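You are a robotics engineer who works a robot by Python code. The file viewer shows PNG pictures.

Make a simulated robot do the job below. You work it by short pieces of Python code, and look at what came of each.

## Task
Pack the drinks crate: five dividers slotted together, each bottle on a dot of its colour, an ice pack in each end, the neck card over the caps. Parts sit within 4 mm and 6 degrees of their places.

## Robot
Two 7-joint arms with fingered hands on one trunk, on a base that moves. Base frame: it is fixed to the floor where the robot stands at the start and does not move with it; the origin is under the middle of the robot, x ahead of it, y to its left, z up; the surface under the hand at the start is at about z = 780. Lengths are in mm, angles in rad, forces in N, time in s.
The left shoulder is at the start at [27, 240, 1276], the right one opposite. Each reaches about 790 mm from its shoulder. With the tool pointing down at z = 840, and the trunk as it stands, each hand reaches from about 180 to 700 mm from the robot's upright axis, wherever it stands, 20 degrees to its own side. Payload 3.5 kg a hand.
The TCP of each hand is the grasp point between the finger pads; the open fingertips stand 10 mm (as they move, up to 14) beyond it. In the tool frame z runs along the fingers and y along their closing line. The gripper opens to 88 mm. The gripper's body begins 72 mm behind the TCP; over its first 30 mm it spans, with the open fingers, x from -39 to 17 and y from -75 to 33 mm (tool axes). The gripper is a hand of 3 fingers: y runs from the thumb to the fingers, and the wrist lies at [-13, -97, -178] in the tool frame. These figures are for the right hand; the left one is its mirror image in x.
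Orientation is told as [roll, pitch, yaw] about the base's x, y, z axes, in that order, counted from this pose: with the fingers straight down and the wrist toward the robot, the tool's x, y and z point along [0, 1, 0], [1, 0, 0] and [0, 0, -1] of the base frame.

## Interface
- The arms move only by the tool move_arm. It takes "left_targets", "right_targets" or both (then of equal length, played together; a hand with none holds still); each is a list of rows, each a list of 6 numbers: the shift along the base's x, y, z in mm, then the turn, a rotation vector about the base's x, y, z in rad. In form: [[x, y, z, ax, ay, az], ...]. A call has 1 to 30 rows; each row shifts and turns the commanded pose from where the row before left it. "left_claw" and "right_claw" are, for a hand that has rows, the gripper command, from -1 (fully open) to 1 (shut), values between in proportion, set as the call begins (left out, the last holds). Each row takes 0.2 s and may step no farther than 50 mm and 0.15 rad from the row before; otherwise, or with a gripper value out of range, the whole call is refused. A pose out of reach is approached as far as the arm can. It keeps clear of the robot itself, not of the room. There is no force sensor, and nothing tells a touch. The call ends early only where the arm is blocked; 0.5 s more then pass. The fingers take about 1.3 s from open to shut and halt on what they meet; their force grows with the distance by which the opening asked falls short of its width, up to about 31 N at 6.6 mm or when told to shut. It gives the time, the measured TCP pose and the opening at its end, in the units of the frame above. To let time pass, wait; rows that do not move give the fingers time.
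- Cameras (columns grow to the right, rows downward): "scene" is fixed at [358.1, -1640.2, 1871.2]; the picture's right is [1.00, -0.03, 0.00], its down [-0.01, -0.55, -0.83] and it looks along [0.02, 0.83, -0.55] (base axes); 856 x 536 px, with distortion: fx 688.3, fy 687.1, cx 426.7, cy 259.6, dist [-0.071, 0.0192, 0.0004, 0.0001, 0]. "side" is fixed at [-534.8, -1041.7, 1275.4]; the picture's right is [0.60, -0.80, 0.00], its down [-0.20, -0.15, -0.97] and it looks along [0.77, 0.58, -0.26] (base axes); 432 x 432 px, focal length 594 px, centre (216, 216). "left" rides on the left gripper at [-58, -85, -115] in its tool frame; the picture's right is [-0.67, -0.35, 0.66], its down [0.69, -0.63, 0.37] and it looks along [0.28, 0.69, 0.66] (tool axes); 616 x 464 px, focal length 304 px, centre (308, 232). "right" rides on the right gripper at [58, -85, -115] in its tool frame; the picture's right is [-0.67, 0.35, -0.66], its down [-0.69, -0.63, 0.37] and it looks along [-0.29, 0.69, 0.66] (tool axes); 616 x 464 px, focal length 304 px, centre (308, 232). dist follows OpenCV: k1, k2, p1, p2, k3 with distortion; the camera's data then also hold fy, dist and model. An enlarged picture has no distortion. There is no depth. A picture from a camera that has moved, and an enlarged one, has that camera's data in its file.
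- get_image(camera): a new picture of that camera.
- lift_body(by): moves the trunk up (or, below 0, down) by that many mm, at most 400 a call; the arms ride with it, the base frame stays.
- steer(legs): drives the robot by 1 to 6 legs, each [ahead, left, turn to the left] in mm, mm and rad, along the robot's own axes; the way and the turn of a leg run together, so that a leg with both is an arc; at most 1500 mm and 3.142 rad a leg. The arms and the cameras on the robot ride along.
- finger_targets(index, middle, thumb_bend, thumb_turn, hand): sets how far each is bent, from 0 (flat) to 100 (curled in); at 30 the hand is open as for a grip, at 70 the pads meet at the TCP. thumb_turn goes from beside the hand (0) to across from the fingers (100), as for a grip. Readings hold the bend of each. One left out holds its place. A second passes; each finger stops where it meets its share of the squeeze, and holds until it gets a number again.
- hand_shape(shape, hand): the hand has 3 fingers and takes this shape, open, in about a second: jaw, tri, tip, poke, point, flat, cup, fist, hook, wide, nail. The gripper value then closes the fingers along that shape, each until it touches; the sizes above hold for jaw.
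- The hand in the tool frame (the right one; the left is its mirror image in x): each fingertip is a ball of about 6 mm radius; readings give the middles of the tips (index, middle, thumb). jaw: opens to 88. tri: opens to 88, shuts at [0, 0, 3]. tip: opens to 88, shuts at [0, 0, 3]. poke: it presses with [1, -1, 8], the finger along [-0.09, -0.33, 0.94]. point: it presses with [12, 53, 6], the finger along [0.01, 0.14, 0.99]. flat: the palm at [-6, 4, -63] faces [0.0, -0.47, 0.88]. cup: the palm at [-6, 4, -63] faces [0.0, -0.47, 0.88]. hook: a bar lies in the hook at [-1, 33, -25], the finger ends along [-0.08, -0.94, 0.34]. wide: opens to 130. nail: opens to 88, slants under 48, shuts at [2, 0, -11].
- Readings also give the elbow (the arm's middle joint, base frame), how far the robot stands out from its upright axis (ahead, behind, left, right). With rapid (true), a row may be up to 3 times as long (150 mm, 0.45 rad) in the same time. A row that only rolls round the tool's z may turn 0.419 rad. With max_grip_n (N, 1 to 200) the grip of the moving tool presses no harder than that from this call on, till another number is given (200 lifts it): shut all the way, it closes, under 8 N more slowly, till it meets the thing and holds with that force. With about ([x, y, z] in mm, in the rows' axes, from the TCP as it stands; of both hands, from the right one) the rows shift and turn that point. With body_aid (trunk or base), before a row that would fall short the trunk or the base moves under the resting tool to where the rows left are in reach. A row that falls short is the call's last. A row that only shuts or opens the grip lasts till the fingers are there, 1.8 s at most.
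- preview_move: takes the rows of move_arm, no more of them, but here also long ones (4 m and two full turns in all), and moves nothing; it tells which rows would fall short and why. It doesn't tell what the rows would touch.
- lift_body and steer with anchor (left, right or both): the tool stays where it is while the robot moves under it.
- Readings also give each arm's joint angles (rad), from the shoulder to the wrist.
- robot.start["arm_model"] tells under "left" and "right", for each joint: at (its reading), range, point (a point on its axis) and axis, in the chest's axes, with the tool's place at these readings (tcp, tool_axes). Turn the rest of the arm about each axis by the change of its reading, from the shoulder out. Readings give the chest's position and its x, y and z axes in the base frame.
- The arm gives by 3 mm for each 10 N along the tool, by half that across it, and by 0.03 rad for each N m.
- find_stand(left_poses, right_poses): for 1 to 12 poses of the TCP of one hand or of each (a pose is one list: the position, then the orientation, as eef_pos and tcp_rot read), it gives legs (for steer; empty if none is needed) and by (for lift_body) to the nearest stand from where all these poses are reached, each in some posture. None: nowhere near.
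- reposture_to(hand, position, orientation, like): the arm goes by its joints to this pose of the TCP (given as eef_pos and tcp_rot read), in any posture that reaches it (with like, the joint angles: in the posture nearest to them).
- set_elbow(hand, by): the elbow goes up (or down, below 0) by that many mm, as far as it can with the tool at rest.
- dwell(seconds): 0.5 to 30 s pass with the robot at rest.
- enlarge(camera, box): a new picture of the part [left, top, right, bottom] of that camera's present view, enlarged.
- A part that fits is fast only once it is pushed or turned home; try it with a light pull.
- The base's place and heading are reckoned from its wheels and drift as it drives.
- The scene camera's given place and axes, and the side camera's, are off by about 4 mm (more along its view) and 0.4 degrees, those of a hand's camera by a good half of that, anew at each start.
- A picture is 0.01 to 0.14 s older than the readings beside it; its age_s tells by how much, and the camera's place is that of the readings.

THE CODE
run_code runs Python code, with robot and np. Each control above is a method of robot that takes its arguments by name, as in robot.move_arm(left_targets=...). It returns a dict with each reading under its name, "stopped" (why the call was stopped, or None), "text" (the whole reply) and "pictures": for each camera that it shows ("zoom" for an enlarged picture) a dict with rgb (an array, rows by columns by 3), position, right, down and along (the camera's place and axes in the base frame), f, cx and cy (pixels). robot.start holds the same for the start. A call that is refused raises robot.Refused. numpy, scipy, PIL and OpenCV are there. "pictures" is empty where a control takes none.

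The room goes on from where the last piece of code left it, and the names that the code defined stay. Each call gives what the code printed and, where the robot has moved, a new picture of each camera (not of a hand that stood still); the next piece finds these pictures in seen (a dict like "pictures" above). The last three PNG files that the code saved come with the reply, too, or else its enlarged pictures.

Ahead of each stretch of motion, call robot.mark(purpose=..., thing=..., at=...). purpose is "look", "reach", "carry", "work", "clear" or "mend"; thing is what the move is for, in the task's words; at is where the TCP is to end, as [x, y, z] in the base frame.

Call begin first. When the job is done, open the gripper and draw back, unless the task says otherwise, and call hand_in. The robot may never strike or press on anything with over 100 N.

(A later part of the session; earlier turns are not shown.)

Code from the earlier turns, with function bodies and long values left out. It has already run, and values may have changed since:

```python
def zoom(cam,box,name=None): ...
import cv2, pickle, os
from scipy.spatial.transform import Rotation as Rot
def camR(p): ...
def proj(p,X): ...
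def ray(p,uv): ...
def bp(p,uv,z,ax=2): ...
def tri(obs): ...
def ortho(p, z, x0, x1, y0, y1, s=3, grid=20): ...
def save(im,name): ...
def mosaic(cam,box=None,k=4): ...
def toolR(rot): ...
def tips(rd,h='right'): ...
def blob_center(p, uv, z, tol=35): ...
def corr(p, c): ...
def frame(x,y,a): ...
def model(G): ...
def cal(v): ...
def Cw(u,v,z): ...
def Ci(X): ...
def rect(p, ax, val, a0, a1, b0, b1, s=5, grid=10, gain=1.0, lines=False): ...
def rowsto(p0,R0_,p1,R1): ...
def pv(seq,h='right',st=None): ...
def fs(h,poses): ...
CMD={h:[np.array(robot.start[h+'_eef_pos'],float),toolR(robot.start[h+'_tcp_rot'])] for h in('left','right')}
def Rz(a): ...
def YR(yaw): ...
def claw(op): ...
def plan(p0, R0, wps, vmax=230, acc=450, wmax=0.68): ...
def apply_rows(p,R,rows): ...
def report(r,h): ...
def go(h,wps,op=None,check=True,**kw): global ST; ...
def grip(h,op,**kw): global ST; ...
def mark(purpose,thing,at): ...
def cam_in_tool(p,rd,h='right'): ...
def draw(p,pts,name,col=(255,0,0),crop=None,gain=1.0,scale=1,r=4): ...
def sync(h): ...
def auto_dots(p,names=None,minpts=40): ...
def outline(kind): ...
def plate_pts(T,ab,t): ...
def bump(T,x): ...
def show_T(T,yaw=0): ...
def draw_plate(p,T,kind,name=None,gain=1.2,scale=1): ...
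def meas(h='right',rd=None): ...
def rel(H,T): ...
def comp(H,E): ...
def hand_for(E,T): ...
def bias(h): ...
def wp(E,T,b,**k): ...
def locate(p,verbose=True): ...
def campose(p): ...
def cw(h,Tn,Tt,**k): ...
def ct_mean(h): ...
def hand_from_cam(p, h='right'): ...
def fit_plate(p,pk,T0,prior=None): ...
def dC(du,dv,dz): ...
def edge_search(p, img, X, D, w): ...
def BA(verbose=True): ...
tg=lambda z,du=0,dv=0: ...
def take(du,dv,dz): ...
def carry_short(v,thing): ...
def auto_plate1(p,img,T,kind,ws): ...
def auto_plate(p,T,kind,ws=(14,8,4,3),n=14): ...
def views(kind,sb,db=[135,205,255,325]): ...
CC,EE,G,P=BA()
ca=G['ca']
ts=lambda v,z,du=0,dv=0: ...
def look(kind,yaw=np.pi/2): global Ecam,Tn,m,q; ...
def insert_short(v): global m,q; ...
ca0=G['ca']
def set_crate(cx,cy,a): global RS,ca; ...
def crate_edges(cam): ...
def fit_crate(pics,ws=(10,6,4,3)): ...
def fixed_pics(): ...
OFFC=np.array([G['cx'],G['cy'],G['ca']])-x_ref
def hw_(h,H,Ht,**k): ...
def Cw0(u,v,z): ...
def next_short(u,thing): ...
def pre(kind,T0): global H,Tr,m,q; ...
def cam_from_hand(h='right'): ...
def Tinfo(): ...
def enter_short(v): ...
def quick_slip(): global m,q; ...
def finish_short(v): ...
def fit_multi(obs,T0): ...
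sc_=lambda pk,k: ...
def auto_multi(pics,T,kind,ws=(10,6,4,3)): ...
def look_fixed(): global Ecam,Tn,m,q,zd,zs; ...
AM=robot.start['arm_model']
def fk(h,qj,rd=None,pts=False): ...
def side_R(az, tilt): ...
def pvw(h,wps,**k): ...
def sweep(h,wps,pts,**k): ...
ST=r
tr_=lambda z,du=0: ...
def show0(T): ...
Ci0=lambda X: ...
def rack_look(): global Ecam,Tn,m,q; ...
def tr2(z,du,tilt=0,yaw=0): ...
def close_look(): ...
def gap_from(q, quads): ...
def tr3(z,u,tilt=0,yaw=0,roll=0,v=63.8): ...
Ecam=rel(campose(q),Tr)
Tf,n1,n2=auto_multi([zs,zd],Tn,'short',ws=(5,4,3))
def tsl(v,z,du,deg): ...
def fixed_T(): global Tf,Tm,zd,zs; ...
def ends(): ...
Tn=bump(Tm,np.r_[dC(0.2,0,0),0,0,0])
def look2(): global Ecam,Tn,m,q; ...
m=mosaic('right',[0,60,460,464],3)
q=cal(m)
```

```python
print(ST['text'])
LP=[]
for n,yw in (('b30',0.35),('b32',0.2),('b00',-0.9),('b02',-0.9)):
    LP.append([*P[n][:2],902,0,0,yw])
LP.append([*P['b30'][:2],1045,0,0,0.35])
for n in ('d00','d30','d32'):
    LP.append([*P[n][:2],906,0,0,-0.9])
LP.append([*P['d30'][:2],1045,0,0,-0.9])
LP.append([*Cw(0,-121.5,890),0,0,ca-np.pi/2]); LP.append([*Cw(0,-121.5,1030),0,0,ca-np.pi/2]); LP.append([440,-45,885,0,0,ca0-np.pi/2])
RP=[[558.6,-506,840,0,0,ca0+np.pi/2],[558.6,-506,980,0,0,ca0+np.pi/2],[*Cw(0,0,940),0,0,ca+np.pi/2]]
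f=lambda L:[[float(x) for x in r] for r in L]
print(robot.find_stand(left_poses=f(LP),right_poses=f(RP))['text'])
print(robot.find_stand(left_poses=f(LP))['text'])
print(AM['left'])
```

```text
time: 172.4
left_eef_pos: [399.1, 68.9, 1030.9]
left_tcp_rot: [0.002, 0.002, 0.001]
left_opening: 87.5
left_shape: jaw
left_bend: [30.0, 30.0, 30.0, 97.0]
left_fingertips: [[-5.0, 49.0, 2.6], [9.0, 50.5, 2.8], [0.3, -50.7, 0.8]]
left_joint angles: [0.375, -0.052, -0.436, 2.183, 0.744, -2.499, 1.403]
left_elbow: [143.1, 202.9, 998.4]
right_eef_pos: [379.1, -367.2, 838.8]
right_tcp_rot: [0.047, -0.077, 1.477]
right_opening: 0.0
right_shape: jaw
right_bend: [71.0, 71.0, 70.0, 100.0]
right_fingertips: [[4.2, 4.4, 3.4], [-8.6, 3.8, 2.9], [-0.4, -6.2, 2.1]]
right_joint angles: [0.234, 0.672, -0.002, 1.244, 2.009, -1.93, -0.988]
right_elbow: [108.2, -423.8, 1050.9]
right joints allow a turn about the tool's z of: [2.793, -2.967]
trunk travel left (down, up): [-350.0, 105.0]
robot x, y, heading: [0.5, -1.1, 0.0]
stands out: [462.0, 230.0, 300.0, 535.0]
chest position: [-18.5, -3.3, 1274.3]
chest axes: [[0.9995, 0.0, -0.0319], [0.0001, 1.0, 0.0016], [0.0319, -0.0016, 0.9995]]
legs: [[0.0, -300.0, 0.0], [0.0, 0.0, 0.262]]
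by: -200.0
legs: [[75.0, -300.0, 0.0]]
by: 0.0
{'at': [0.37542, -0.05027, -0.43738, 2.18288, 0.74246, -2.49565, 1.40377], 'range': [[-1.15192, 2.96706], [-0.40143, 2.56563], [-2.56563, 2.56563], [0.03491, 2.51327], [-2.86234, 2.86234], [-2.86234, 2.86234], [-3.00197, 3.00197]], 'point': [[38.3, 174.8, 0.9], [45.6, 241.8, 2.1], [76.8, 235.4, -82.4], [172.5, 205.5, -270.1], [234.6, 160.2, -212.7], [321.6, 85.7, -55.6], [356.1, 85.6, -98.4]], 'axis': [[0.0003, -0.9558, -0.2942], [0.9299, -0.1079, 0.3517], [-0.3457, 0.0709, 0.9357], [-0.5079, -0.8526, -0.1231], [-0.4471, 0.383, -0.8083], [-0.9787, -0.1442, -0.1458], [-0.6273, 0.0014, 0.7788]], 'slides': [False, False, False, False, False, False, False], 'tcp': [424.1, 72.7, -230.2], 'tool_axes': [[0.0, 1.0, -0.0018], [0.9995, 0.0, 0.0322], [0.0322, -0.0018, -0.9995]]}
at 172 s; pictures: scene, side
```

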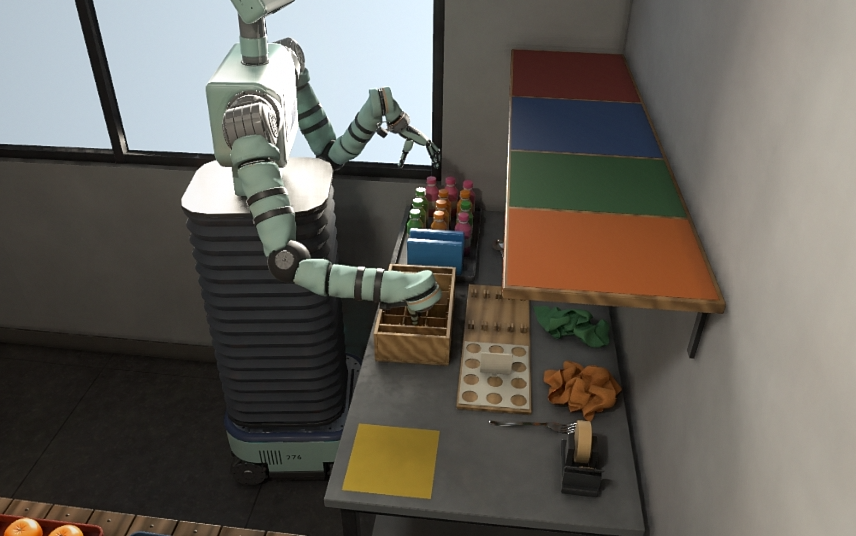

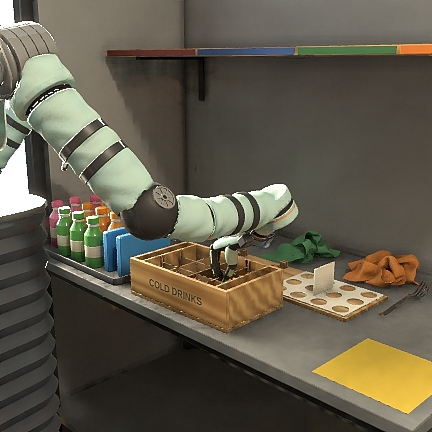

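```python
def to_here(st,p,R):
    # world pose -> the pose that looks the same from the present stand
    x0,y0,h0=ST['robot x, y, heading']; x,y,h,dz=st
    A=Rz(h0-h); return A@(np.array(p,float)-[x,y,dz])+[x0,y0,0],A@R
def simp(h,st,seq,first=None):
    rows=[]; p,R=CMD[h]
    for pp,RR in seq:
        p1,R1=to_here(st,pp,RR); rows.append([float(v) for v in np.r_[p1-p,Rot.from_matrix(R1@R.T).as_rotvec()]]); p,R=p1,R1
    t=robot.preview_move(**{h+'_targets':rows})['text'].split('\n')[0]
    return 'ok' if 'every row is in reach' in t else t[:230]
up=lambda p,z:[p[0],p[1],z]
def bseq(b,d,yb,yd=-0.9):
    return [(up(P[b],1040),YR(yb)),(up(P[b],900),YR(yb)),(up(P[b],1040),YR(yb)),(up(P[d],1040),YR(yd)),(up(P[d],905),YR(yd)),(up(P[d],960),YR(yd))]
def iseq(y,v):
    a=YR(ca0-np.pi/2); return [([440,y,930],a),([440,y,880],a),([440,y,1030],a),(Cw(0,v,1030),a),(Cw(0,v,885),a)]
cseq=[([400,-560,1000],YR(ca0+np.pi/2)),([558.6,-506,900],YR(ca0+np.pi/2)),([558.6,-506,838],YR(ca0+np.pi/2)),([558.6,-506,985],YR(ca0+np.pi/2)),(Cw(0,0,985),YR(ca+np.pi/2)),(Cw(0,0,930),YR(ca+np.pi/2))]
for st in [(50,-220,0,0),(50,-220,-0.137,0),(50,-260,-0.137,0),(50,-260,0,0),(50,-260,0,-60),(50,-260,-0.137,-60)]:
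    print(st)
    for b,d,yb in (('b30','d32',0.35),('b32','d30',0.2),('b00','d00',-0.9),('b02','d02',-0.9)):
        print('  ',b,d,simp('left',st,bseq(b,d,yb)))
    print('   ice',simp('left',st,iseq(-95,-121.5)),simp('left',st,iseq(-45,121.5)))
    print('   card',simp('right',st,cseq))
```

```text
(50, -220, 0, 0)
   b30 d32 ok
   b32 d30 ok
   b00 d00 ok
   b02 d02 ok
   ice ok ok
   card ok
(50, -220, -0.137, 0)
   b30 d32 ok
   b32 d30 ok
   b00 d00 left hand would fall short: row 4, 5 (row 4: joint 4 at its end (1 is at the shoulder); short by 209.0 mm and 0.0 rad; another posture of the arm reaches the last pose; with body_aid the robot looks for a place from which the rows
   b02 d02 ok
   ice ok ok
   card ok
(50, -260, -0.137, 0)
   b30 d32 ok
   b32 d30 ok
   b00 d00 left hand would fall short: row 4, 5, 6 (row 4: joint 1, 2, 4 at its end (1 is at the shoulder); short by 67.0 mm and 0.0 rad; another posture of the arm reaches the last pose; with body_aid the robot looks for a place from which 
   b02 d02 ok
   ice ok ok
   card ok
(50, -260, 0, 0)
   b30 d32 ok
   b32 d30 ok
   b00 d00 ok
   b02 d02 ok
   ice ok ok
   card ok
(50, -260, 0, -60)
   b30 d32 ok
   b32 d30 ok
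   b00 d00 ok
   b02 d02 ok
   ice ok ok
   card ok
(50, -260, -0.137, -60)
   b30 d32 left hand would fall short: row 4, 5, 6 (row 4: joint 1, 2 at its end (1 is at the shoulder); short by 225.0 mm and 0.436 rad; another posture of the arm reaches the last pose; with body_aid the robot looks for a place from which 
   b32 d30 left hand would fall short: row 4 (row 4: joint 4, 6 at its end (1 is at the shoulder); short by 265.0 mm and 0.454 rad; another posture of the arm reaches the last pose; with body_aid the robot looks for a place from which the ro
   b00 d00 left hand would fall short: row 4, 5, 6 (row 4: joint 4 at its end (1 is at the shoulder); short by 204.0 mm and 0.0 rad; another posture of the arm reaches the last pose; with body_aid the robot looks for a place from which the r
   b02 d02 ok
   ice ok ok
   card ok
at 172 s; pictures: scene, side
```

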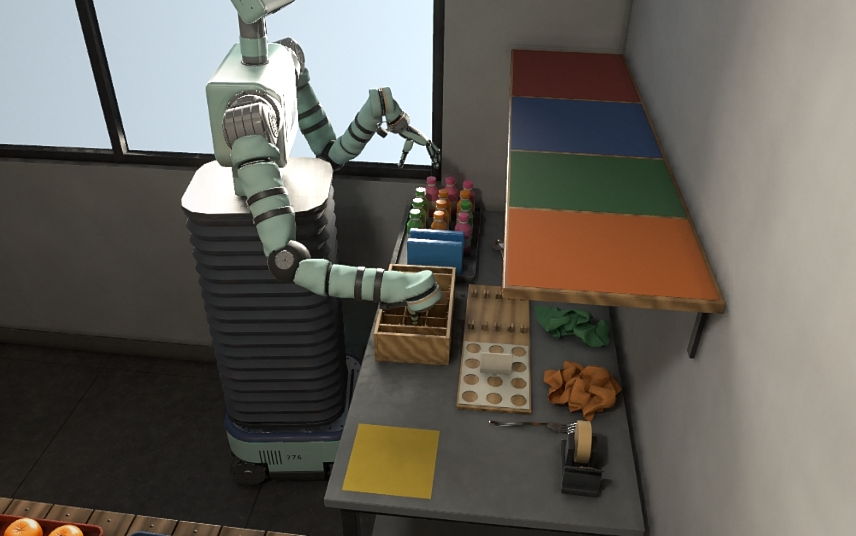

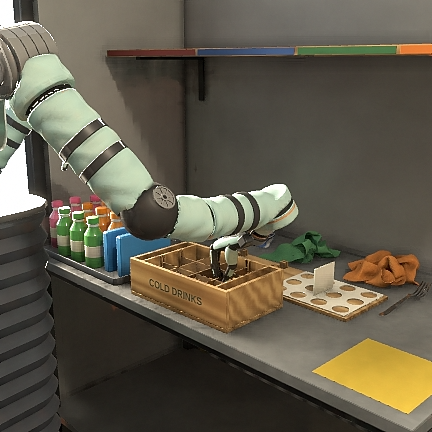

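```python
ms=cal(mosaic('scene',[330,60,560,300],5))
im=(255*((ms['rgb']/255.)**(1/1.5))).astype(np.uint8).copy()
def poly(im,p,X,col=(255,0,0),closed=False):
    cv2.polylines(im,[np.round(proj(p,np.array(X,float))*16).astype(np.int32)],closed,col,1,cv2.LINE_AA,4)
poly(im,ms,[Cw0(-150,592,782),Cw0(300,592,782)])
for z in (900,1000,1100,1200): poly(im,ms,[Cw0(-150,592,z),Cw0(-100,592,z)],(0,255,255))
for n in P:
    if n[0]=='b' and n[1] in '0123': poly(im,ms,[P[n]+13*np.array([np.cos(a),np.sin(a),0]) for a in np.linspace(0,6.29,30)],(255,255,0))
save(im,'a.png'); print(im.shape)
L0=cal('L0'); im=(255*((L0['rgb']/255.)**(1/1.5))).astype(np.uint8).copy()
poly(im,L0,[Cw0(0,592,782),Cw0(300,592,782)])
for n in P:
    if n[0]=='b' and n[1] in '0123': poly(im,L0,[P[n]+13*np.array([np.cos(a),np.sin(a),0]) for a in np.linspace(0,6.29,30)],(255,255,0)); print(n,P[n],Ci0(P[n]))
save(cv2.resize(im,None,fx=1500/im.shape[1],fy=1500/im.shape[1],interpolation=cv2.INTER_AREA),'b.png'); print(im.shape)
```

```text
(1191, 1145, 3)
b00 [386.25  24.69 908.75] [-47.86 340.04 908.75]
b01 [452.89  15.08 908.64] [ 19.47 339.63 908.64]
b02 [520.16   5.35 908.72] [ 87.44 339.18 908.72]
b10 [395.51  89.   908.68] [-47.48 405.01 908.68]
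b11 [462.58  79.26 908.79] [ 20.3  404.53 908.79]
b12 [531.14  70.8  908.68] [ 89.37 405.52 908.68]
b20 [404.63 152.78 908.65] [-47.15 469.44 908.65]
b21 [472.29 142.62 908.79] [ 21.27 468.62 908.79]
b22 [534.9  136.89 908.71] [ 84.06 471.5  908.71]
b30 [439.29 225.67 908.68] [-22.78 546.38 908.68]
b31 [497.77 223.4  908.69] [ 35.47 552.13 908.69]
b32 [548.67 197.58 908.74] [ 89.42 533.51 908.74]
(1856, 1824, 3)
at 172 s; pictures: a.png, b.png
```

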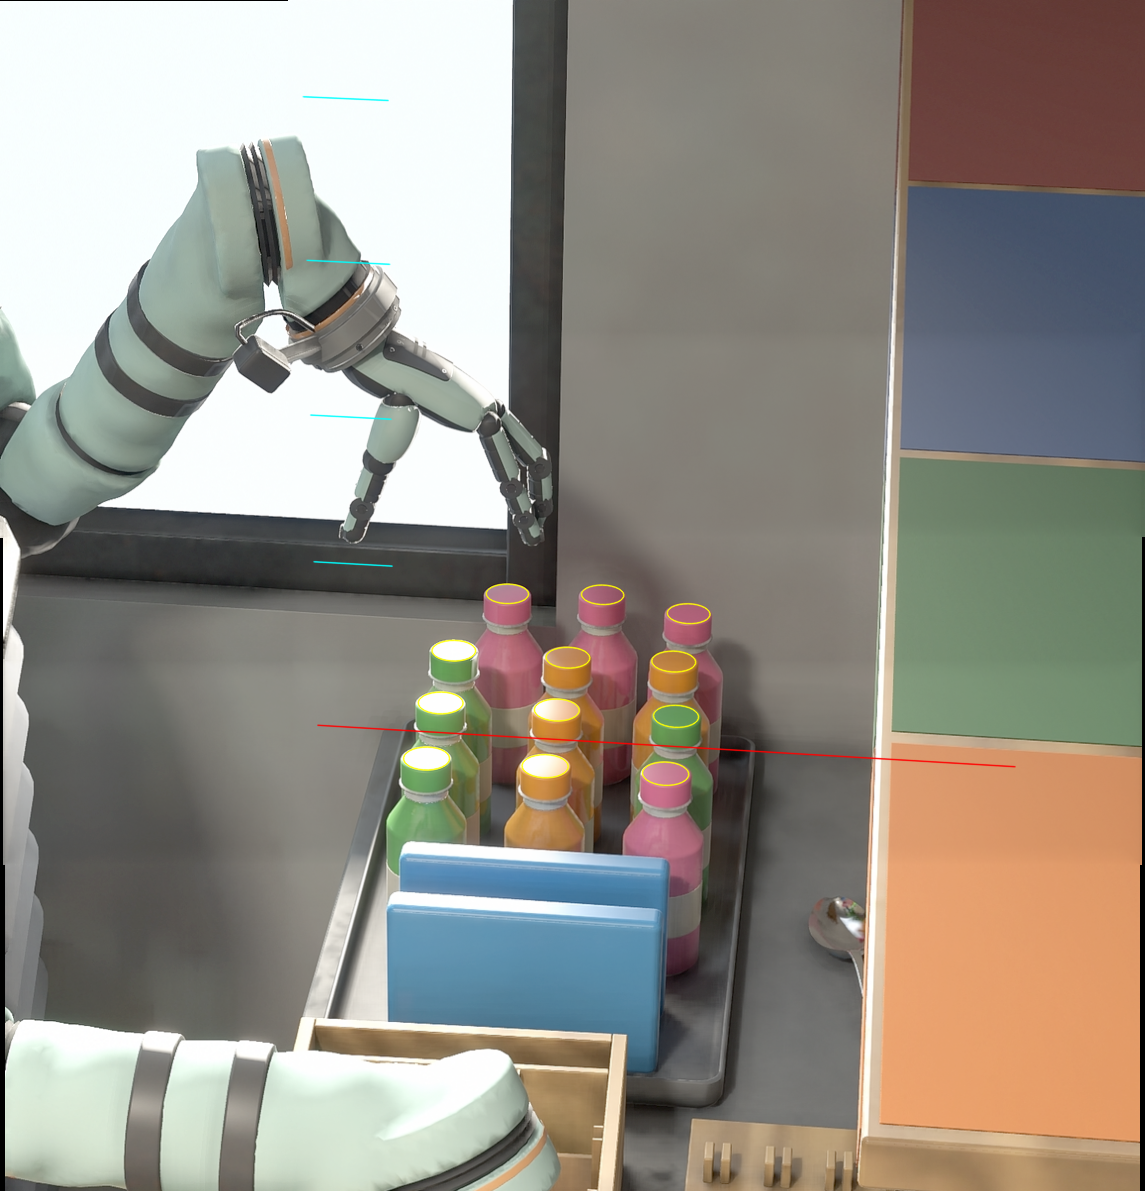

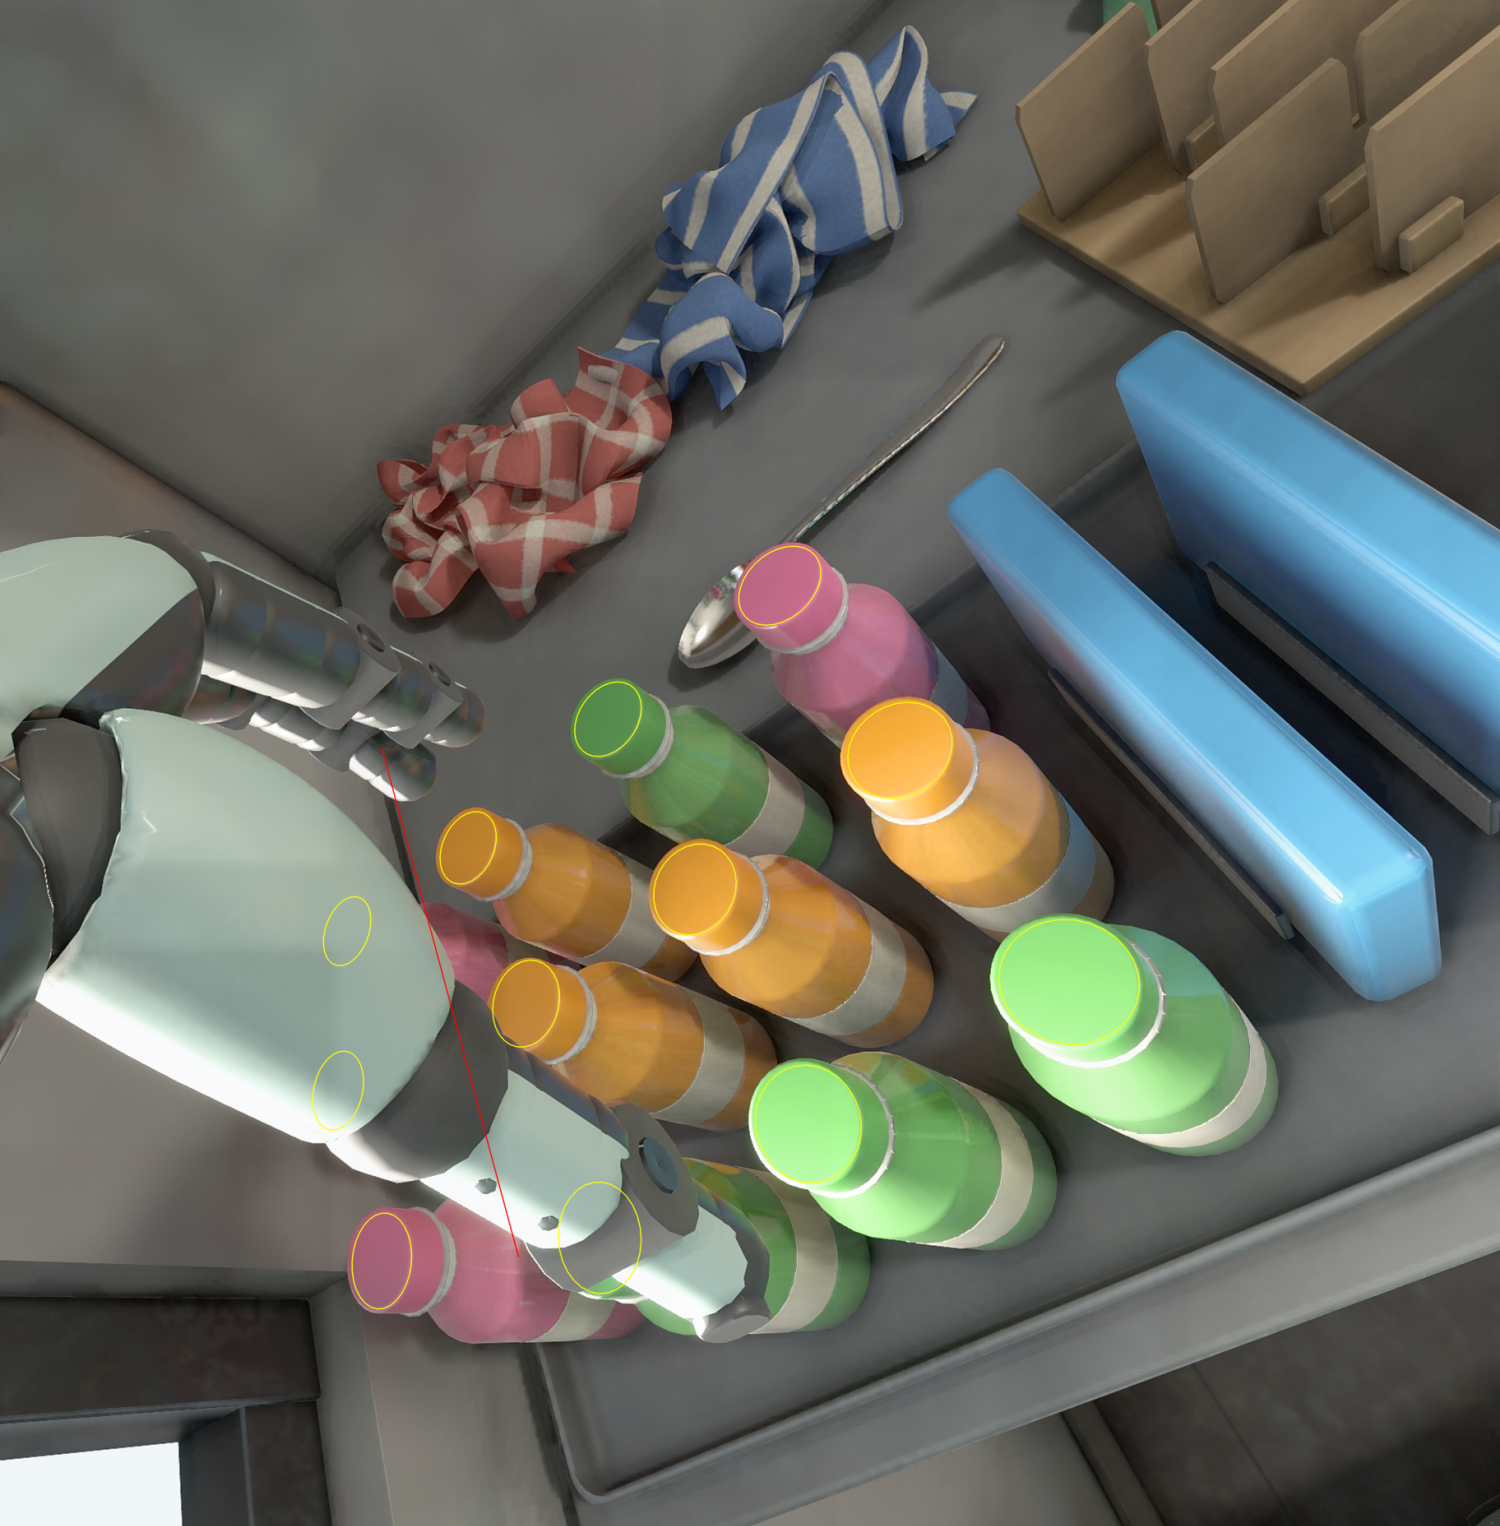

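```python
g=lambda im,k:(255*((im/255.)**(1/k))).astype(np.uint8)
zb=cal(zoom('scene',[180,330,510,536])|{'cam':'scene'}); im=g(zb['rgb'],2.0).copy()
poly(im,zb,[Cw0(-100,v,782) for v in (-700,500)]); poly(im,zb,[Cw0(-100,v,0) for v in (-700,500)],(0,255,255))
poly(im,zb,[[-230,-210,0],[235,-210,0],[235,210,0]],(0,255,0))
save(cv2.resize(im,None,fx=1.5,fy=1.5,interpolation=cv2.INTER_CUBIC),'a.png')
zc=cal(zoom('side',[0,200,232,432])|{'cam':'side'}); im=g(zc['rgb'],2.2).copy()
poly(im,zc,[Cw0(-100,v,782) for v in (-300,592)]); poly(im,zc,[Cw0(-100,592,0),Cw0(400,592,0),Cw0(400,0,0)],(0,255,255))
save(cv2.resize(im,None,fx=2,fy=2,interpolation=cv2.INTER_CUBIC),'b.png')
mr=cal(mosaic('right',[0,0,308,232],2)); im=g(mr['rgb'],1.8).copy(); poly(im,mr,[Cw0(-100,v,0) for v in (0,592)],(0,255,255)); save(im,'c.png')
```

```text
at 172 s; pictures: a.png, b.png, c.png
```

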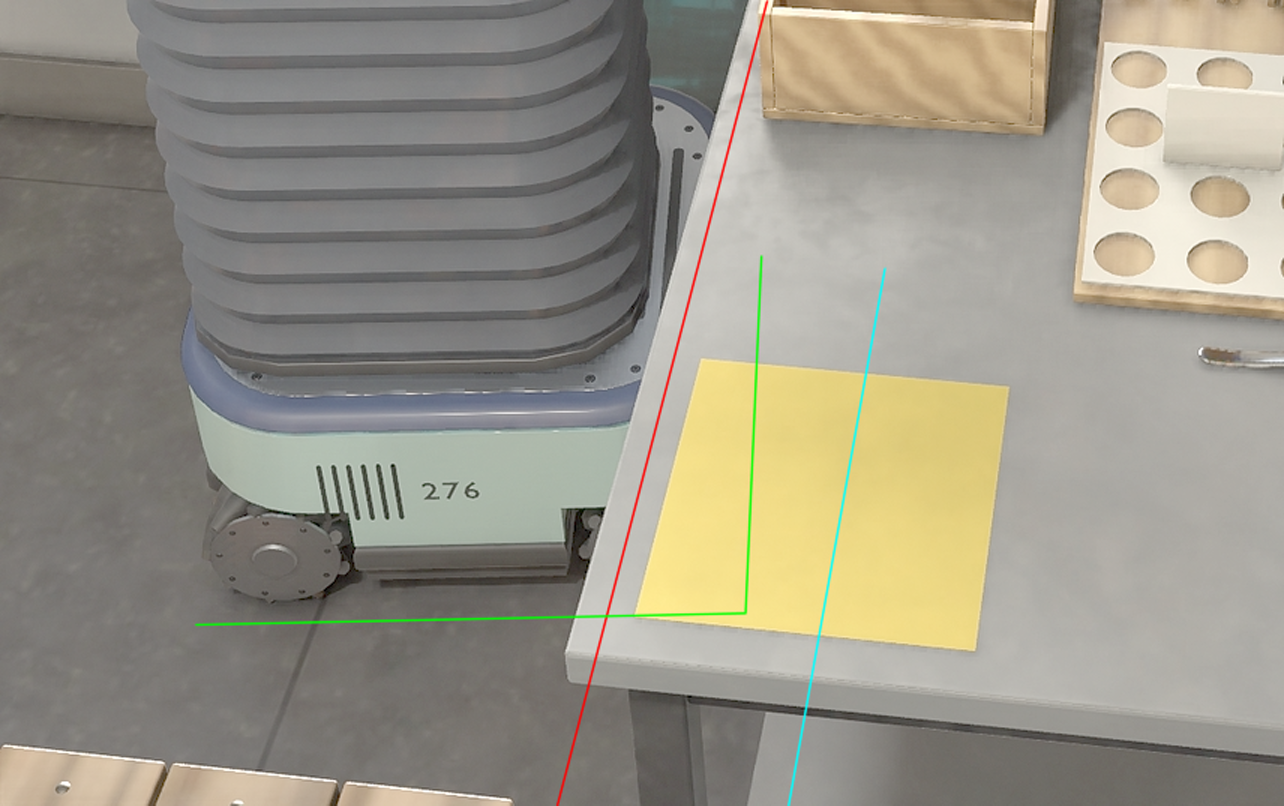

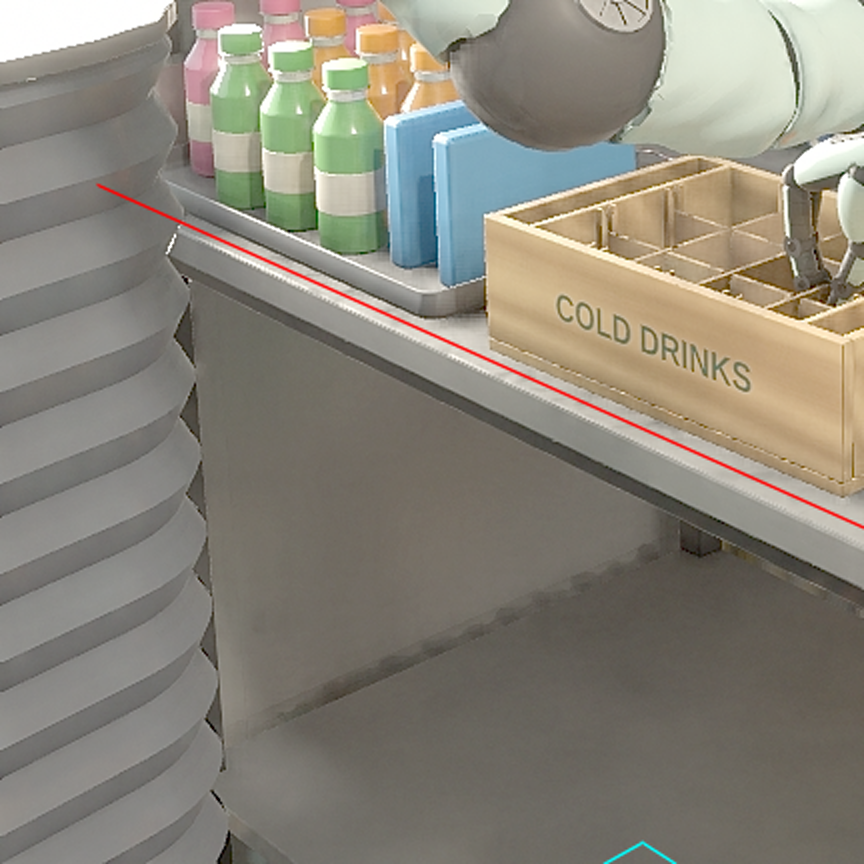

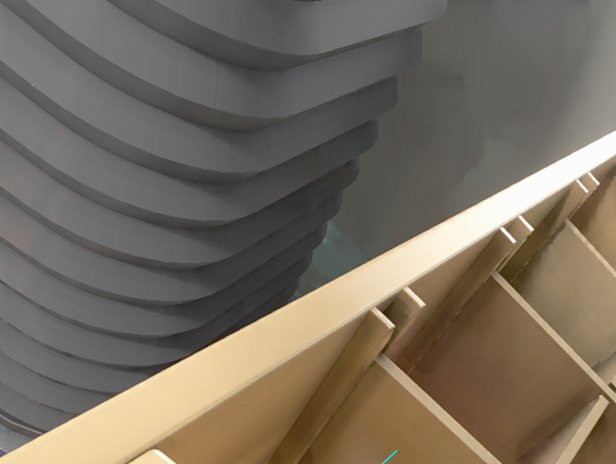

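```python
park=np.array([175,-440,985.])
p0=CMD['right'][0]
wps=[dict(p=p0+[0,0,45],v=90,r=10),dict(p=p0+[-10,-5,120],r=50),dict(p=park,R=YR(1.1))]
print(robot.preview_move(right_targets=plan(*CMD['right'],wps))['text'][:300])
mark('clear','third short divider',park)
grip('right',11)
go('right',wps)
zs=cal(zoom('scene',[360,260,503,350])|{'cam':'scene'}); im=cv2.resize(zs['rgb'],None,fx=1.5,fy=1.5,interpolation=cv2.INTER_CUBIC); save(im,'a.png')
zd=cal(zoom('side',[150,225,290,330])|{'cam':'side'}); save(cv2.resize(zd['rgb'],None,fx=2.5,fy=2.5,interpolation=cv2.INTER_CUBIC),'b.png')
print(ST['right_elbow'],ST['stands out'])
```

```text
every row is in reach
right fingertips at the last pose, as now bent (base frame): [[173.0, -430.0, 983.0], [183.0, -436.0, 983.0], [173.0, -441.0, 984.0]]
right t 173.7 stopped None pos [ 380.3 -367.7  836.7] crate [ -0.12 -50.54 836.7 ] err [-0.65  4.54  0.47] rot err mrad [0.12 6.57 0.3 ] open 11.6
  tips [[3.5, 11.0, 2.6], [-8.2, 11.5, 3.4], [-0.7, -11.8, 2.1]]
right t 176.9 stopped None pos [ 174.7 -436.5  987.6] crate [-196.54 -142.32  987.6 ] err [-0.3  3.5  2.6] rot err mrad [ 2.28  4.45 -4.  ] open 12.3
[-134.6, -458.0, 1128.1] [462.0, 230.0, 300.0, 587.0]
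at 177 s; pictures: scene, right, side, a.png, b.png
```

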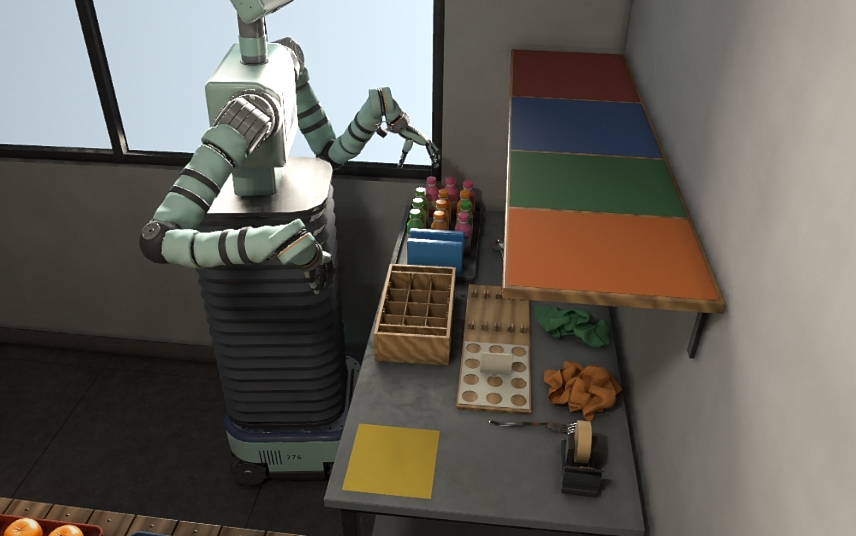

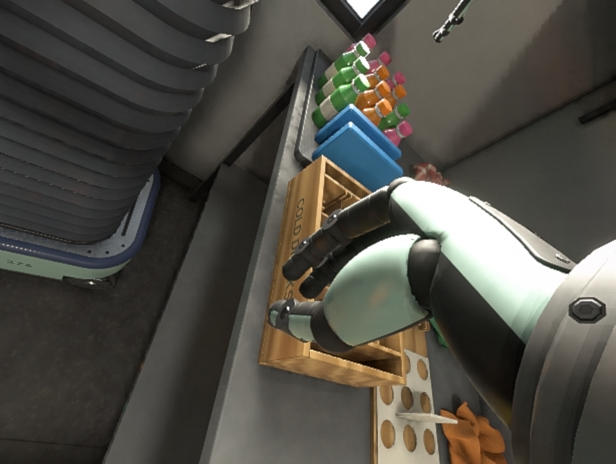

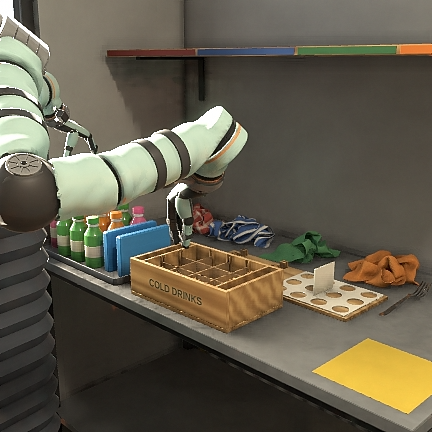

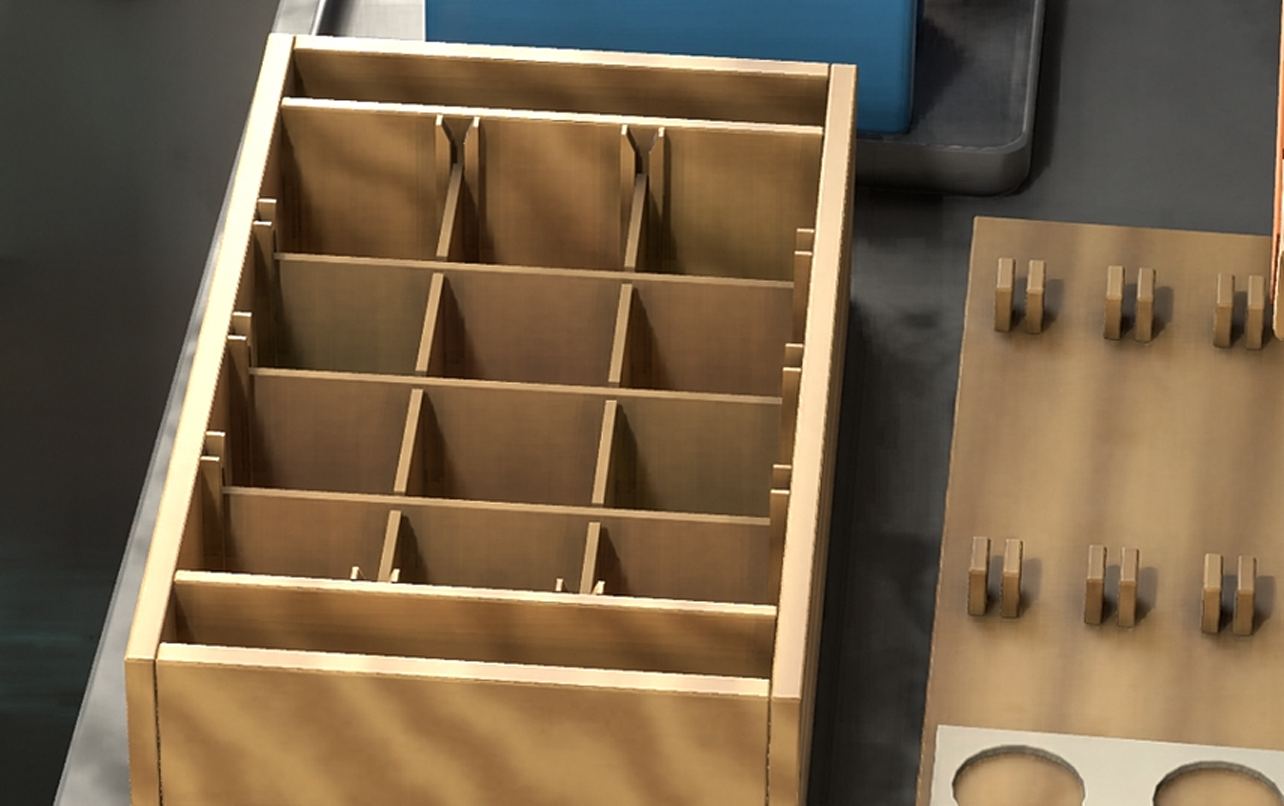

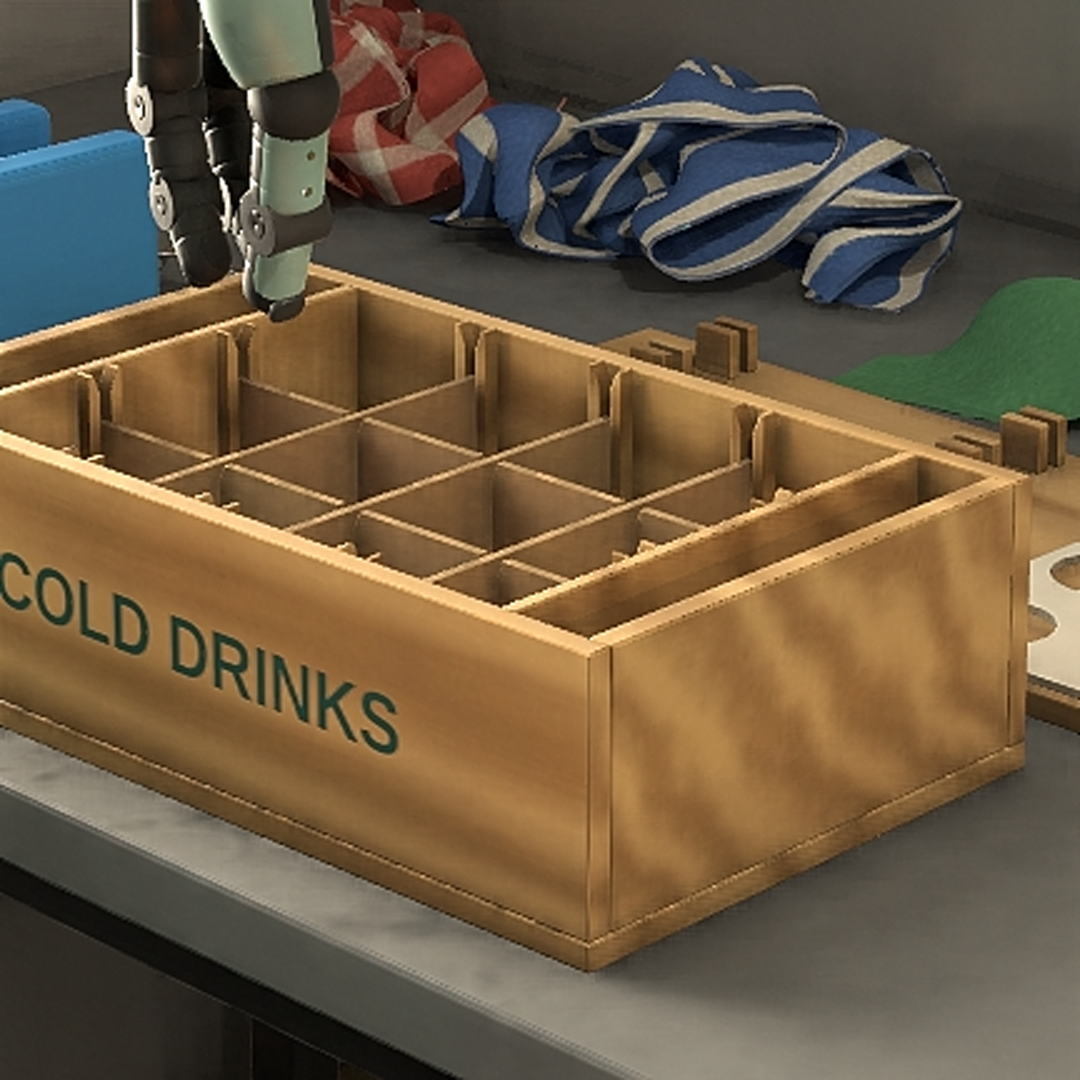

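```python
x=fit_crate(fixed_pics())+OFFC; print(x, Ci([x[0],x[1],0])); set_crate(*x)
def box_lines(c,yaw,L,T,z0,z1):
    R=Rz(yaw); C=lambda a,b,z:np.array([c[0],c[1],0])+R@np.array([a*L/2,b*T/2,z]); out=[]
    for z in (z0,z1): out.append([C(-1,-1,z),C(1,-1,z),C(1,1,z),C(-1,1,z),C(-1,-1,z)])
    for a in(-1,1):
        for b in(-1,1): out.append([C(a,b,z0),C(a,b,z1)])
    return out
PL=cal(mosaic('left',[300,0,616,400],4)); PS=cal(mosaic('scene',[380,195,500,300],6)); PD=cal(mosaic('side',[40,190,190,300],6)); PR=cal(mosaic('right',[290,30,430,200],6))
for n,p in (('a',PL),('b',PS),('c',PD)):
    print(p['rgb'].shape); save(g(p['rgb'],1.3),n+'.png')
```

```text
crate [ 386.05 -316.6 ] -0.1162 inliers 931 of 1023
[ 386.27 -316.98   -0.11] [0.03 0.52 0.  ]
(1600, 1264, 3)
(626, 856, 3)
(660, 900, 3)
at 177 s; pictures: a.png, b.png, c.png
```

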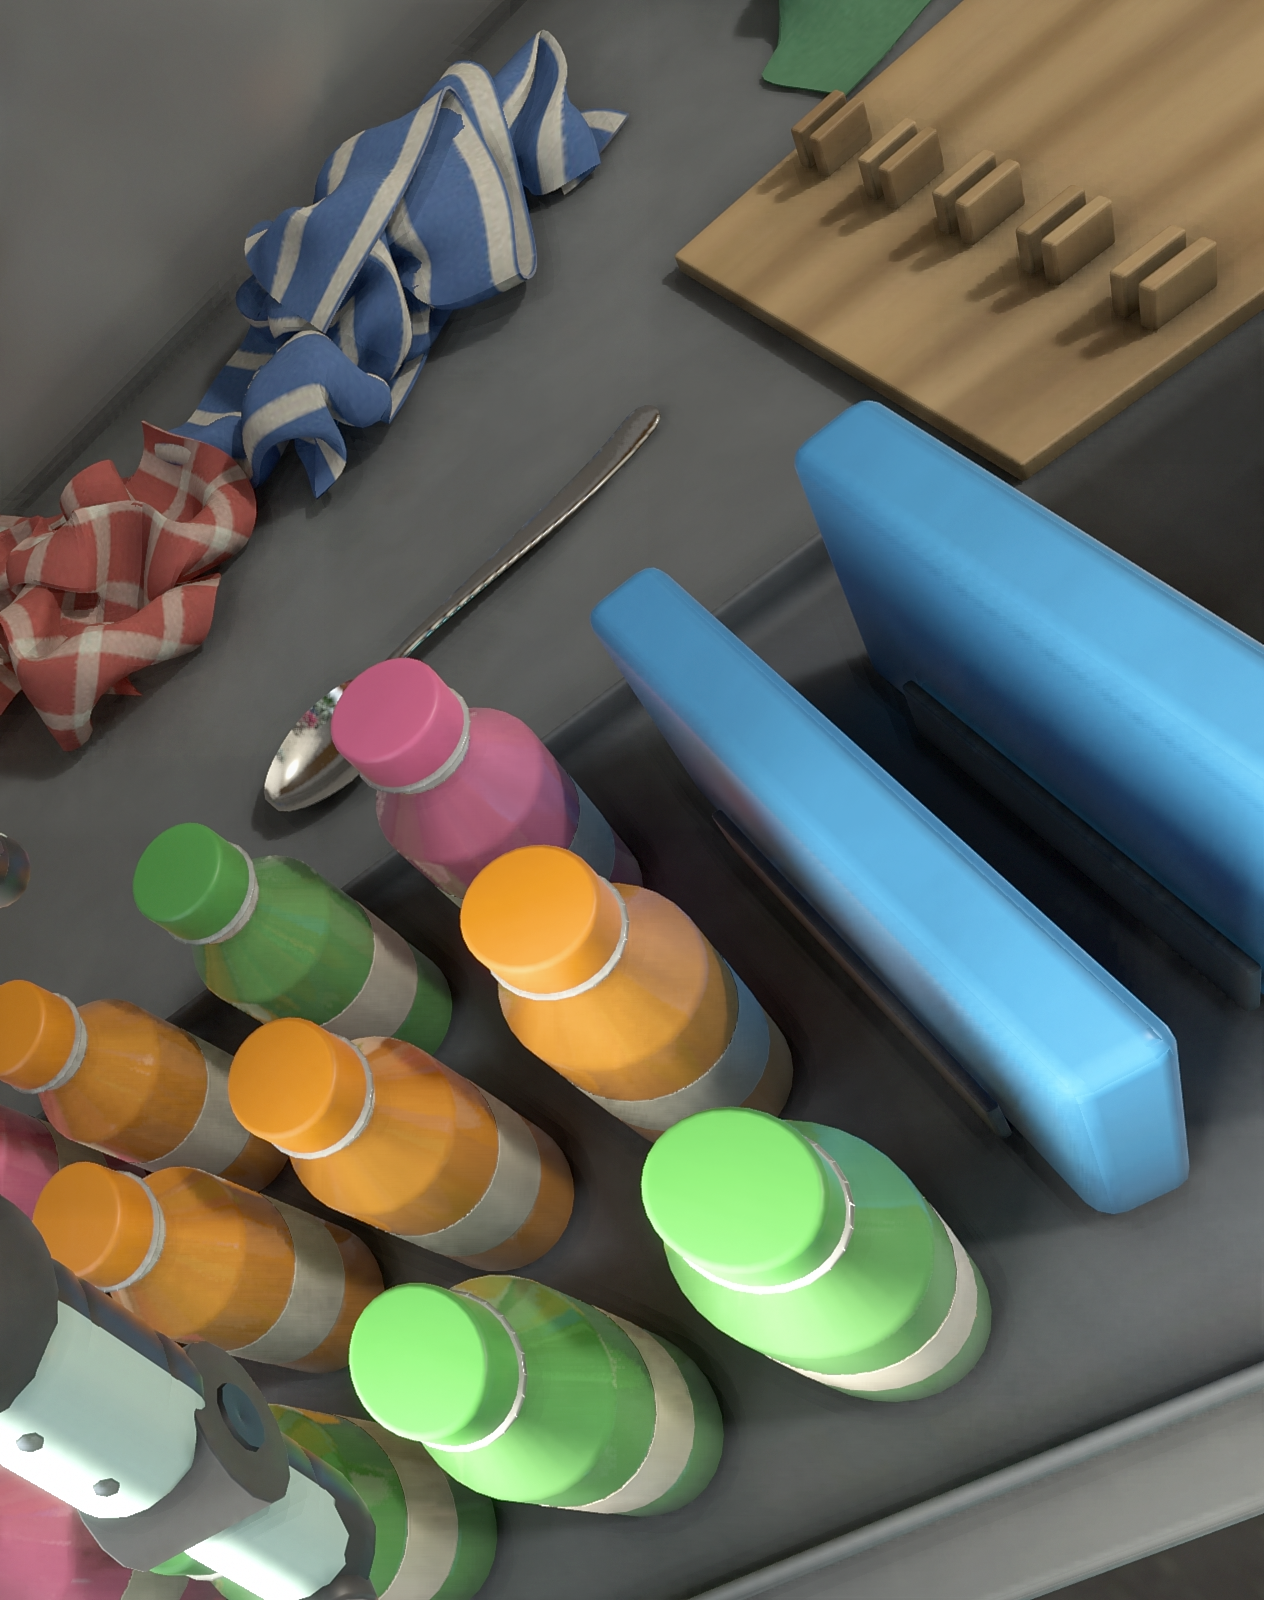

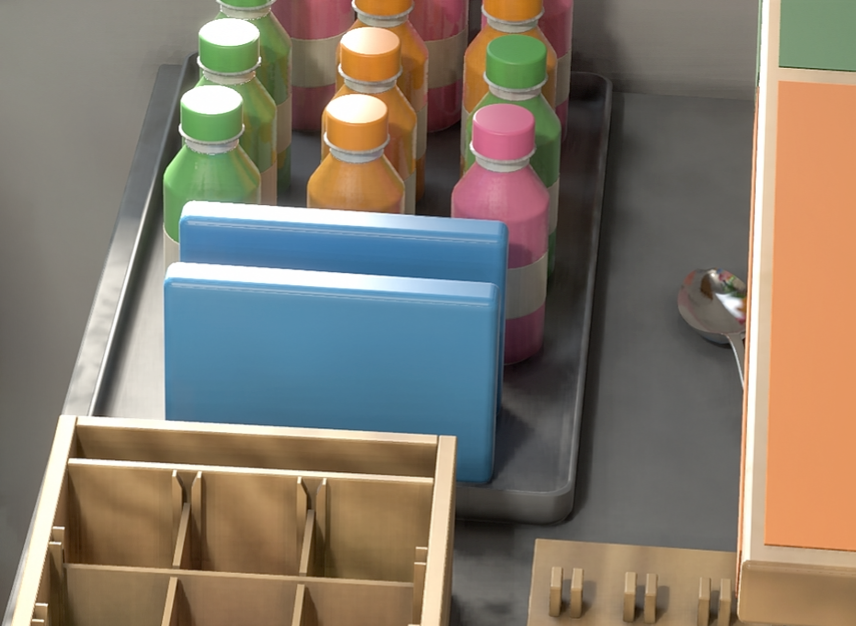

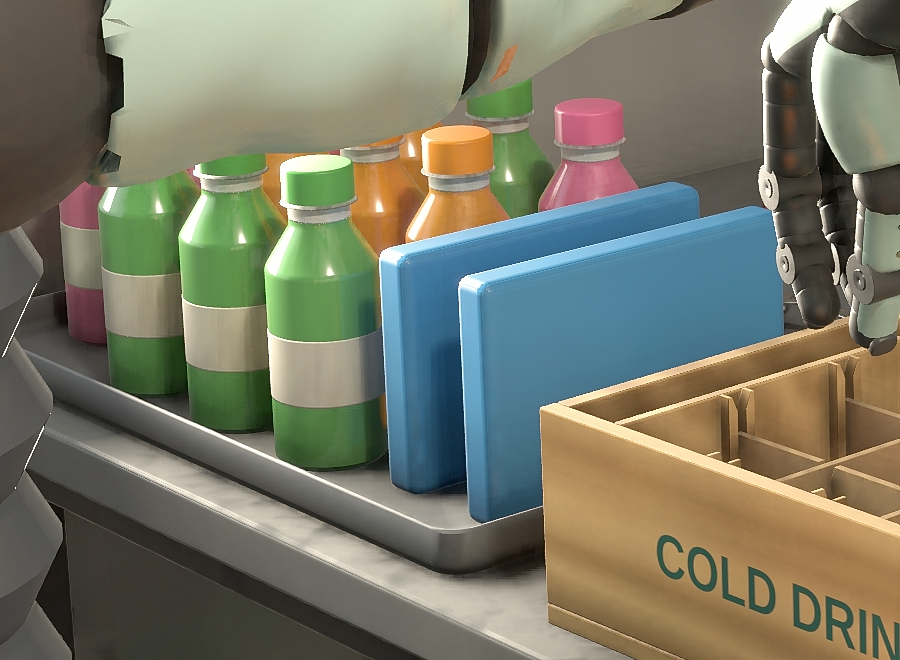

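```python
BD=dict(rb=22.3,rc=14.2,H=125.,hc=16.,hs=79.,l1=56.,l0=28.,rl=22.5)
def bot_pts(p,T,D,parts=('cap','body','label','bottom'),step=10):
    # T: [centre of the bottom, rotation]; gives local points and tangents of the edges seen from p
    c=T[1].T@(p['position']-T[0]); az=np.arctan2(c[1],c[0]); rho=np.hypot(c[0],c[1]); L=[];Dd=[];K=[]
    def sil(r,z0,z1,k):
        b=np.arccos(r/rho)
        for s in(-1,1):
            for z in np.arange(z0,z1,2.5): L.append([r*np.cos(az+s*b),r*np.sin(az+s*b),z]); Dd.append([0,0,1]); K.append(k)
    def ring(r,z,a0,a1,k):
        for a in az+np.radians(np.arange(a0,a1+1,step)): L.append([r*np.cos(a),r*np.sin(a),z]); Dd.append([-np.sin(a),np.cos(a),0]); K.append(k)
    b=np.degrees(np.arccos(D['rb']/rho))-8
    if 'body' in parts: sil(D['rb'],4,D['hs']-2,'body')
    if 'label' in parts: ring(D['rl'],D['l1'],-b,b,'l1'); ring(D['rl'],D['l0'],-b,b,'l0')
    if 'bottom' in parts: ring(D['rb'],D.get('hb',1.0),-b,b,'bot')
    if 'cap' in parts: sil(D['rc'],D['H']-D['hc']+2,D['H']-2,'cap'); ring(D['rc']-0.4,D['H']-0.4,110,250,'top')
    if 'capring' in parts: ring(D['rc'],D['H']-D['hc'],-60,60,'cr')
    return np.array(L),np.array(Dd,float),np.array(K)
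def draw_bot(im,p,T,D=None,col=(255,0,0),parts=('cap','body','label','bottom','capring')):
    L,_,_=bot_pts(p,T,D or BD,parts)
    for u in proj(p,T[0]+L@T[1].T): cv2.circle(im,(int(u[0]*16),int(u[1]*16)),20,col,-1,cv2.LINE_AA,4)
    return im
Tb=lambda n:[np.array([P[n][0],P[n][1],P[n][2]-BD['H']]),np.eye(3)]
out=[]
for p in (PD,PL,PS):
    im=g(p['rgb'],1.3).copy()
    for n in ('b00','b10','b02','b01'): draw_bot(im,p,Tb(n))
    out.append(im)
save(cv2.resize(out[0][80:500,150:660],None,fx=2.5,fy=2.5,interpolation=cv2.INTER_CUBIC),'a.png'); save(out[1][620:1560,300:1050],'b.png'); save(cv2.resize(out[2][0:400,140:600],None,fx=2.5,fy=2.5,interpolation=cv2.INTER_CUBIC),'c.png')
```

```text
at 177 s; pictures: a.png, b.png, c.png
```

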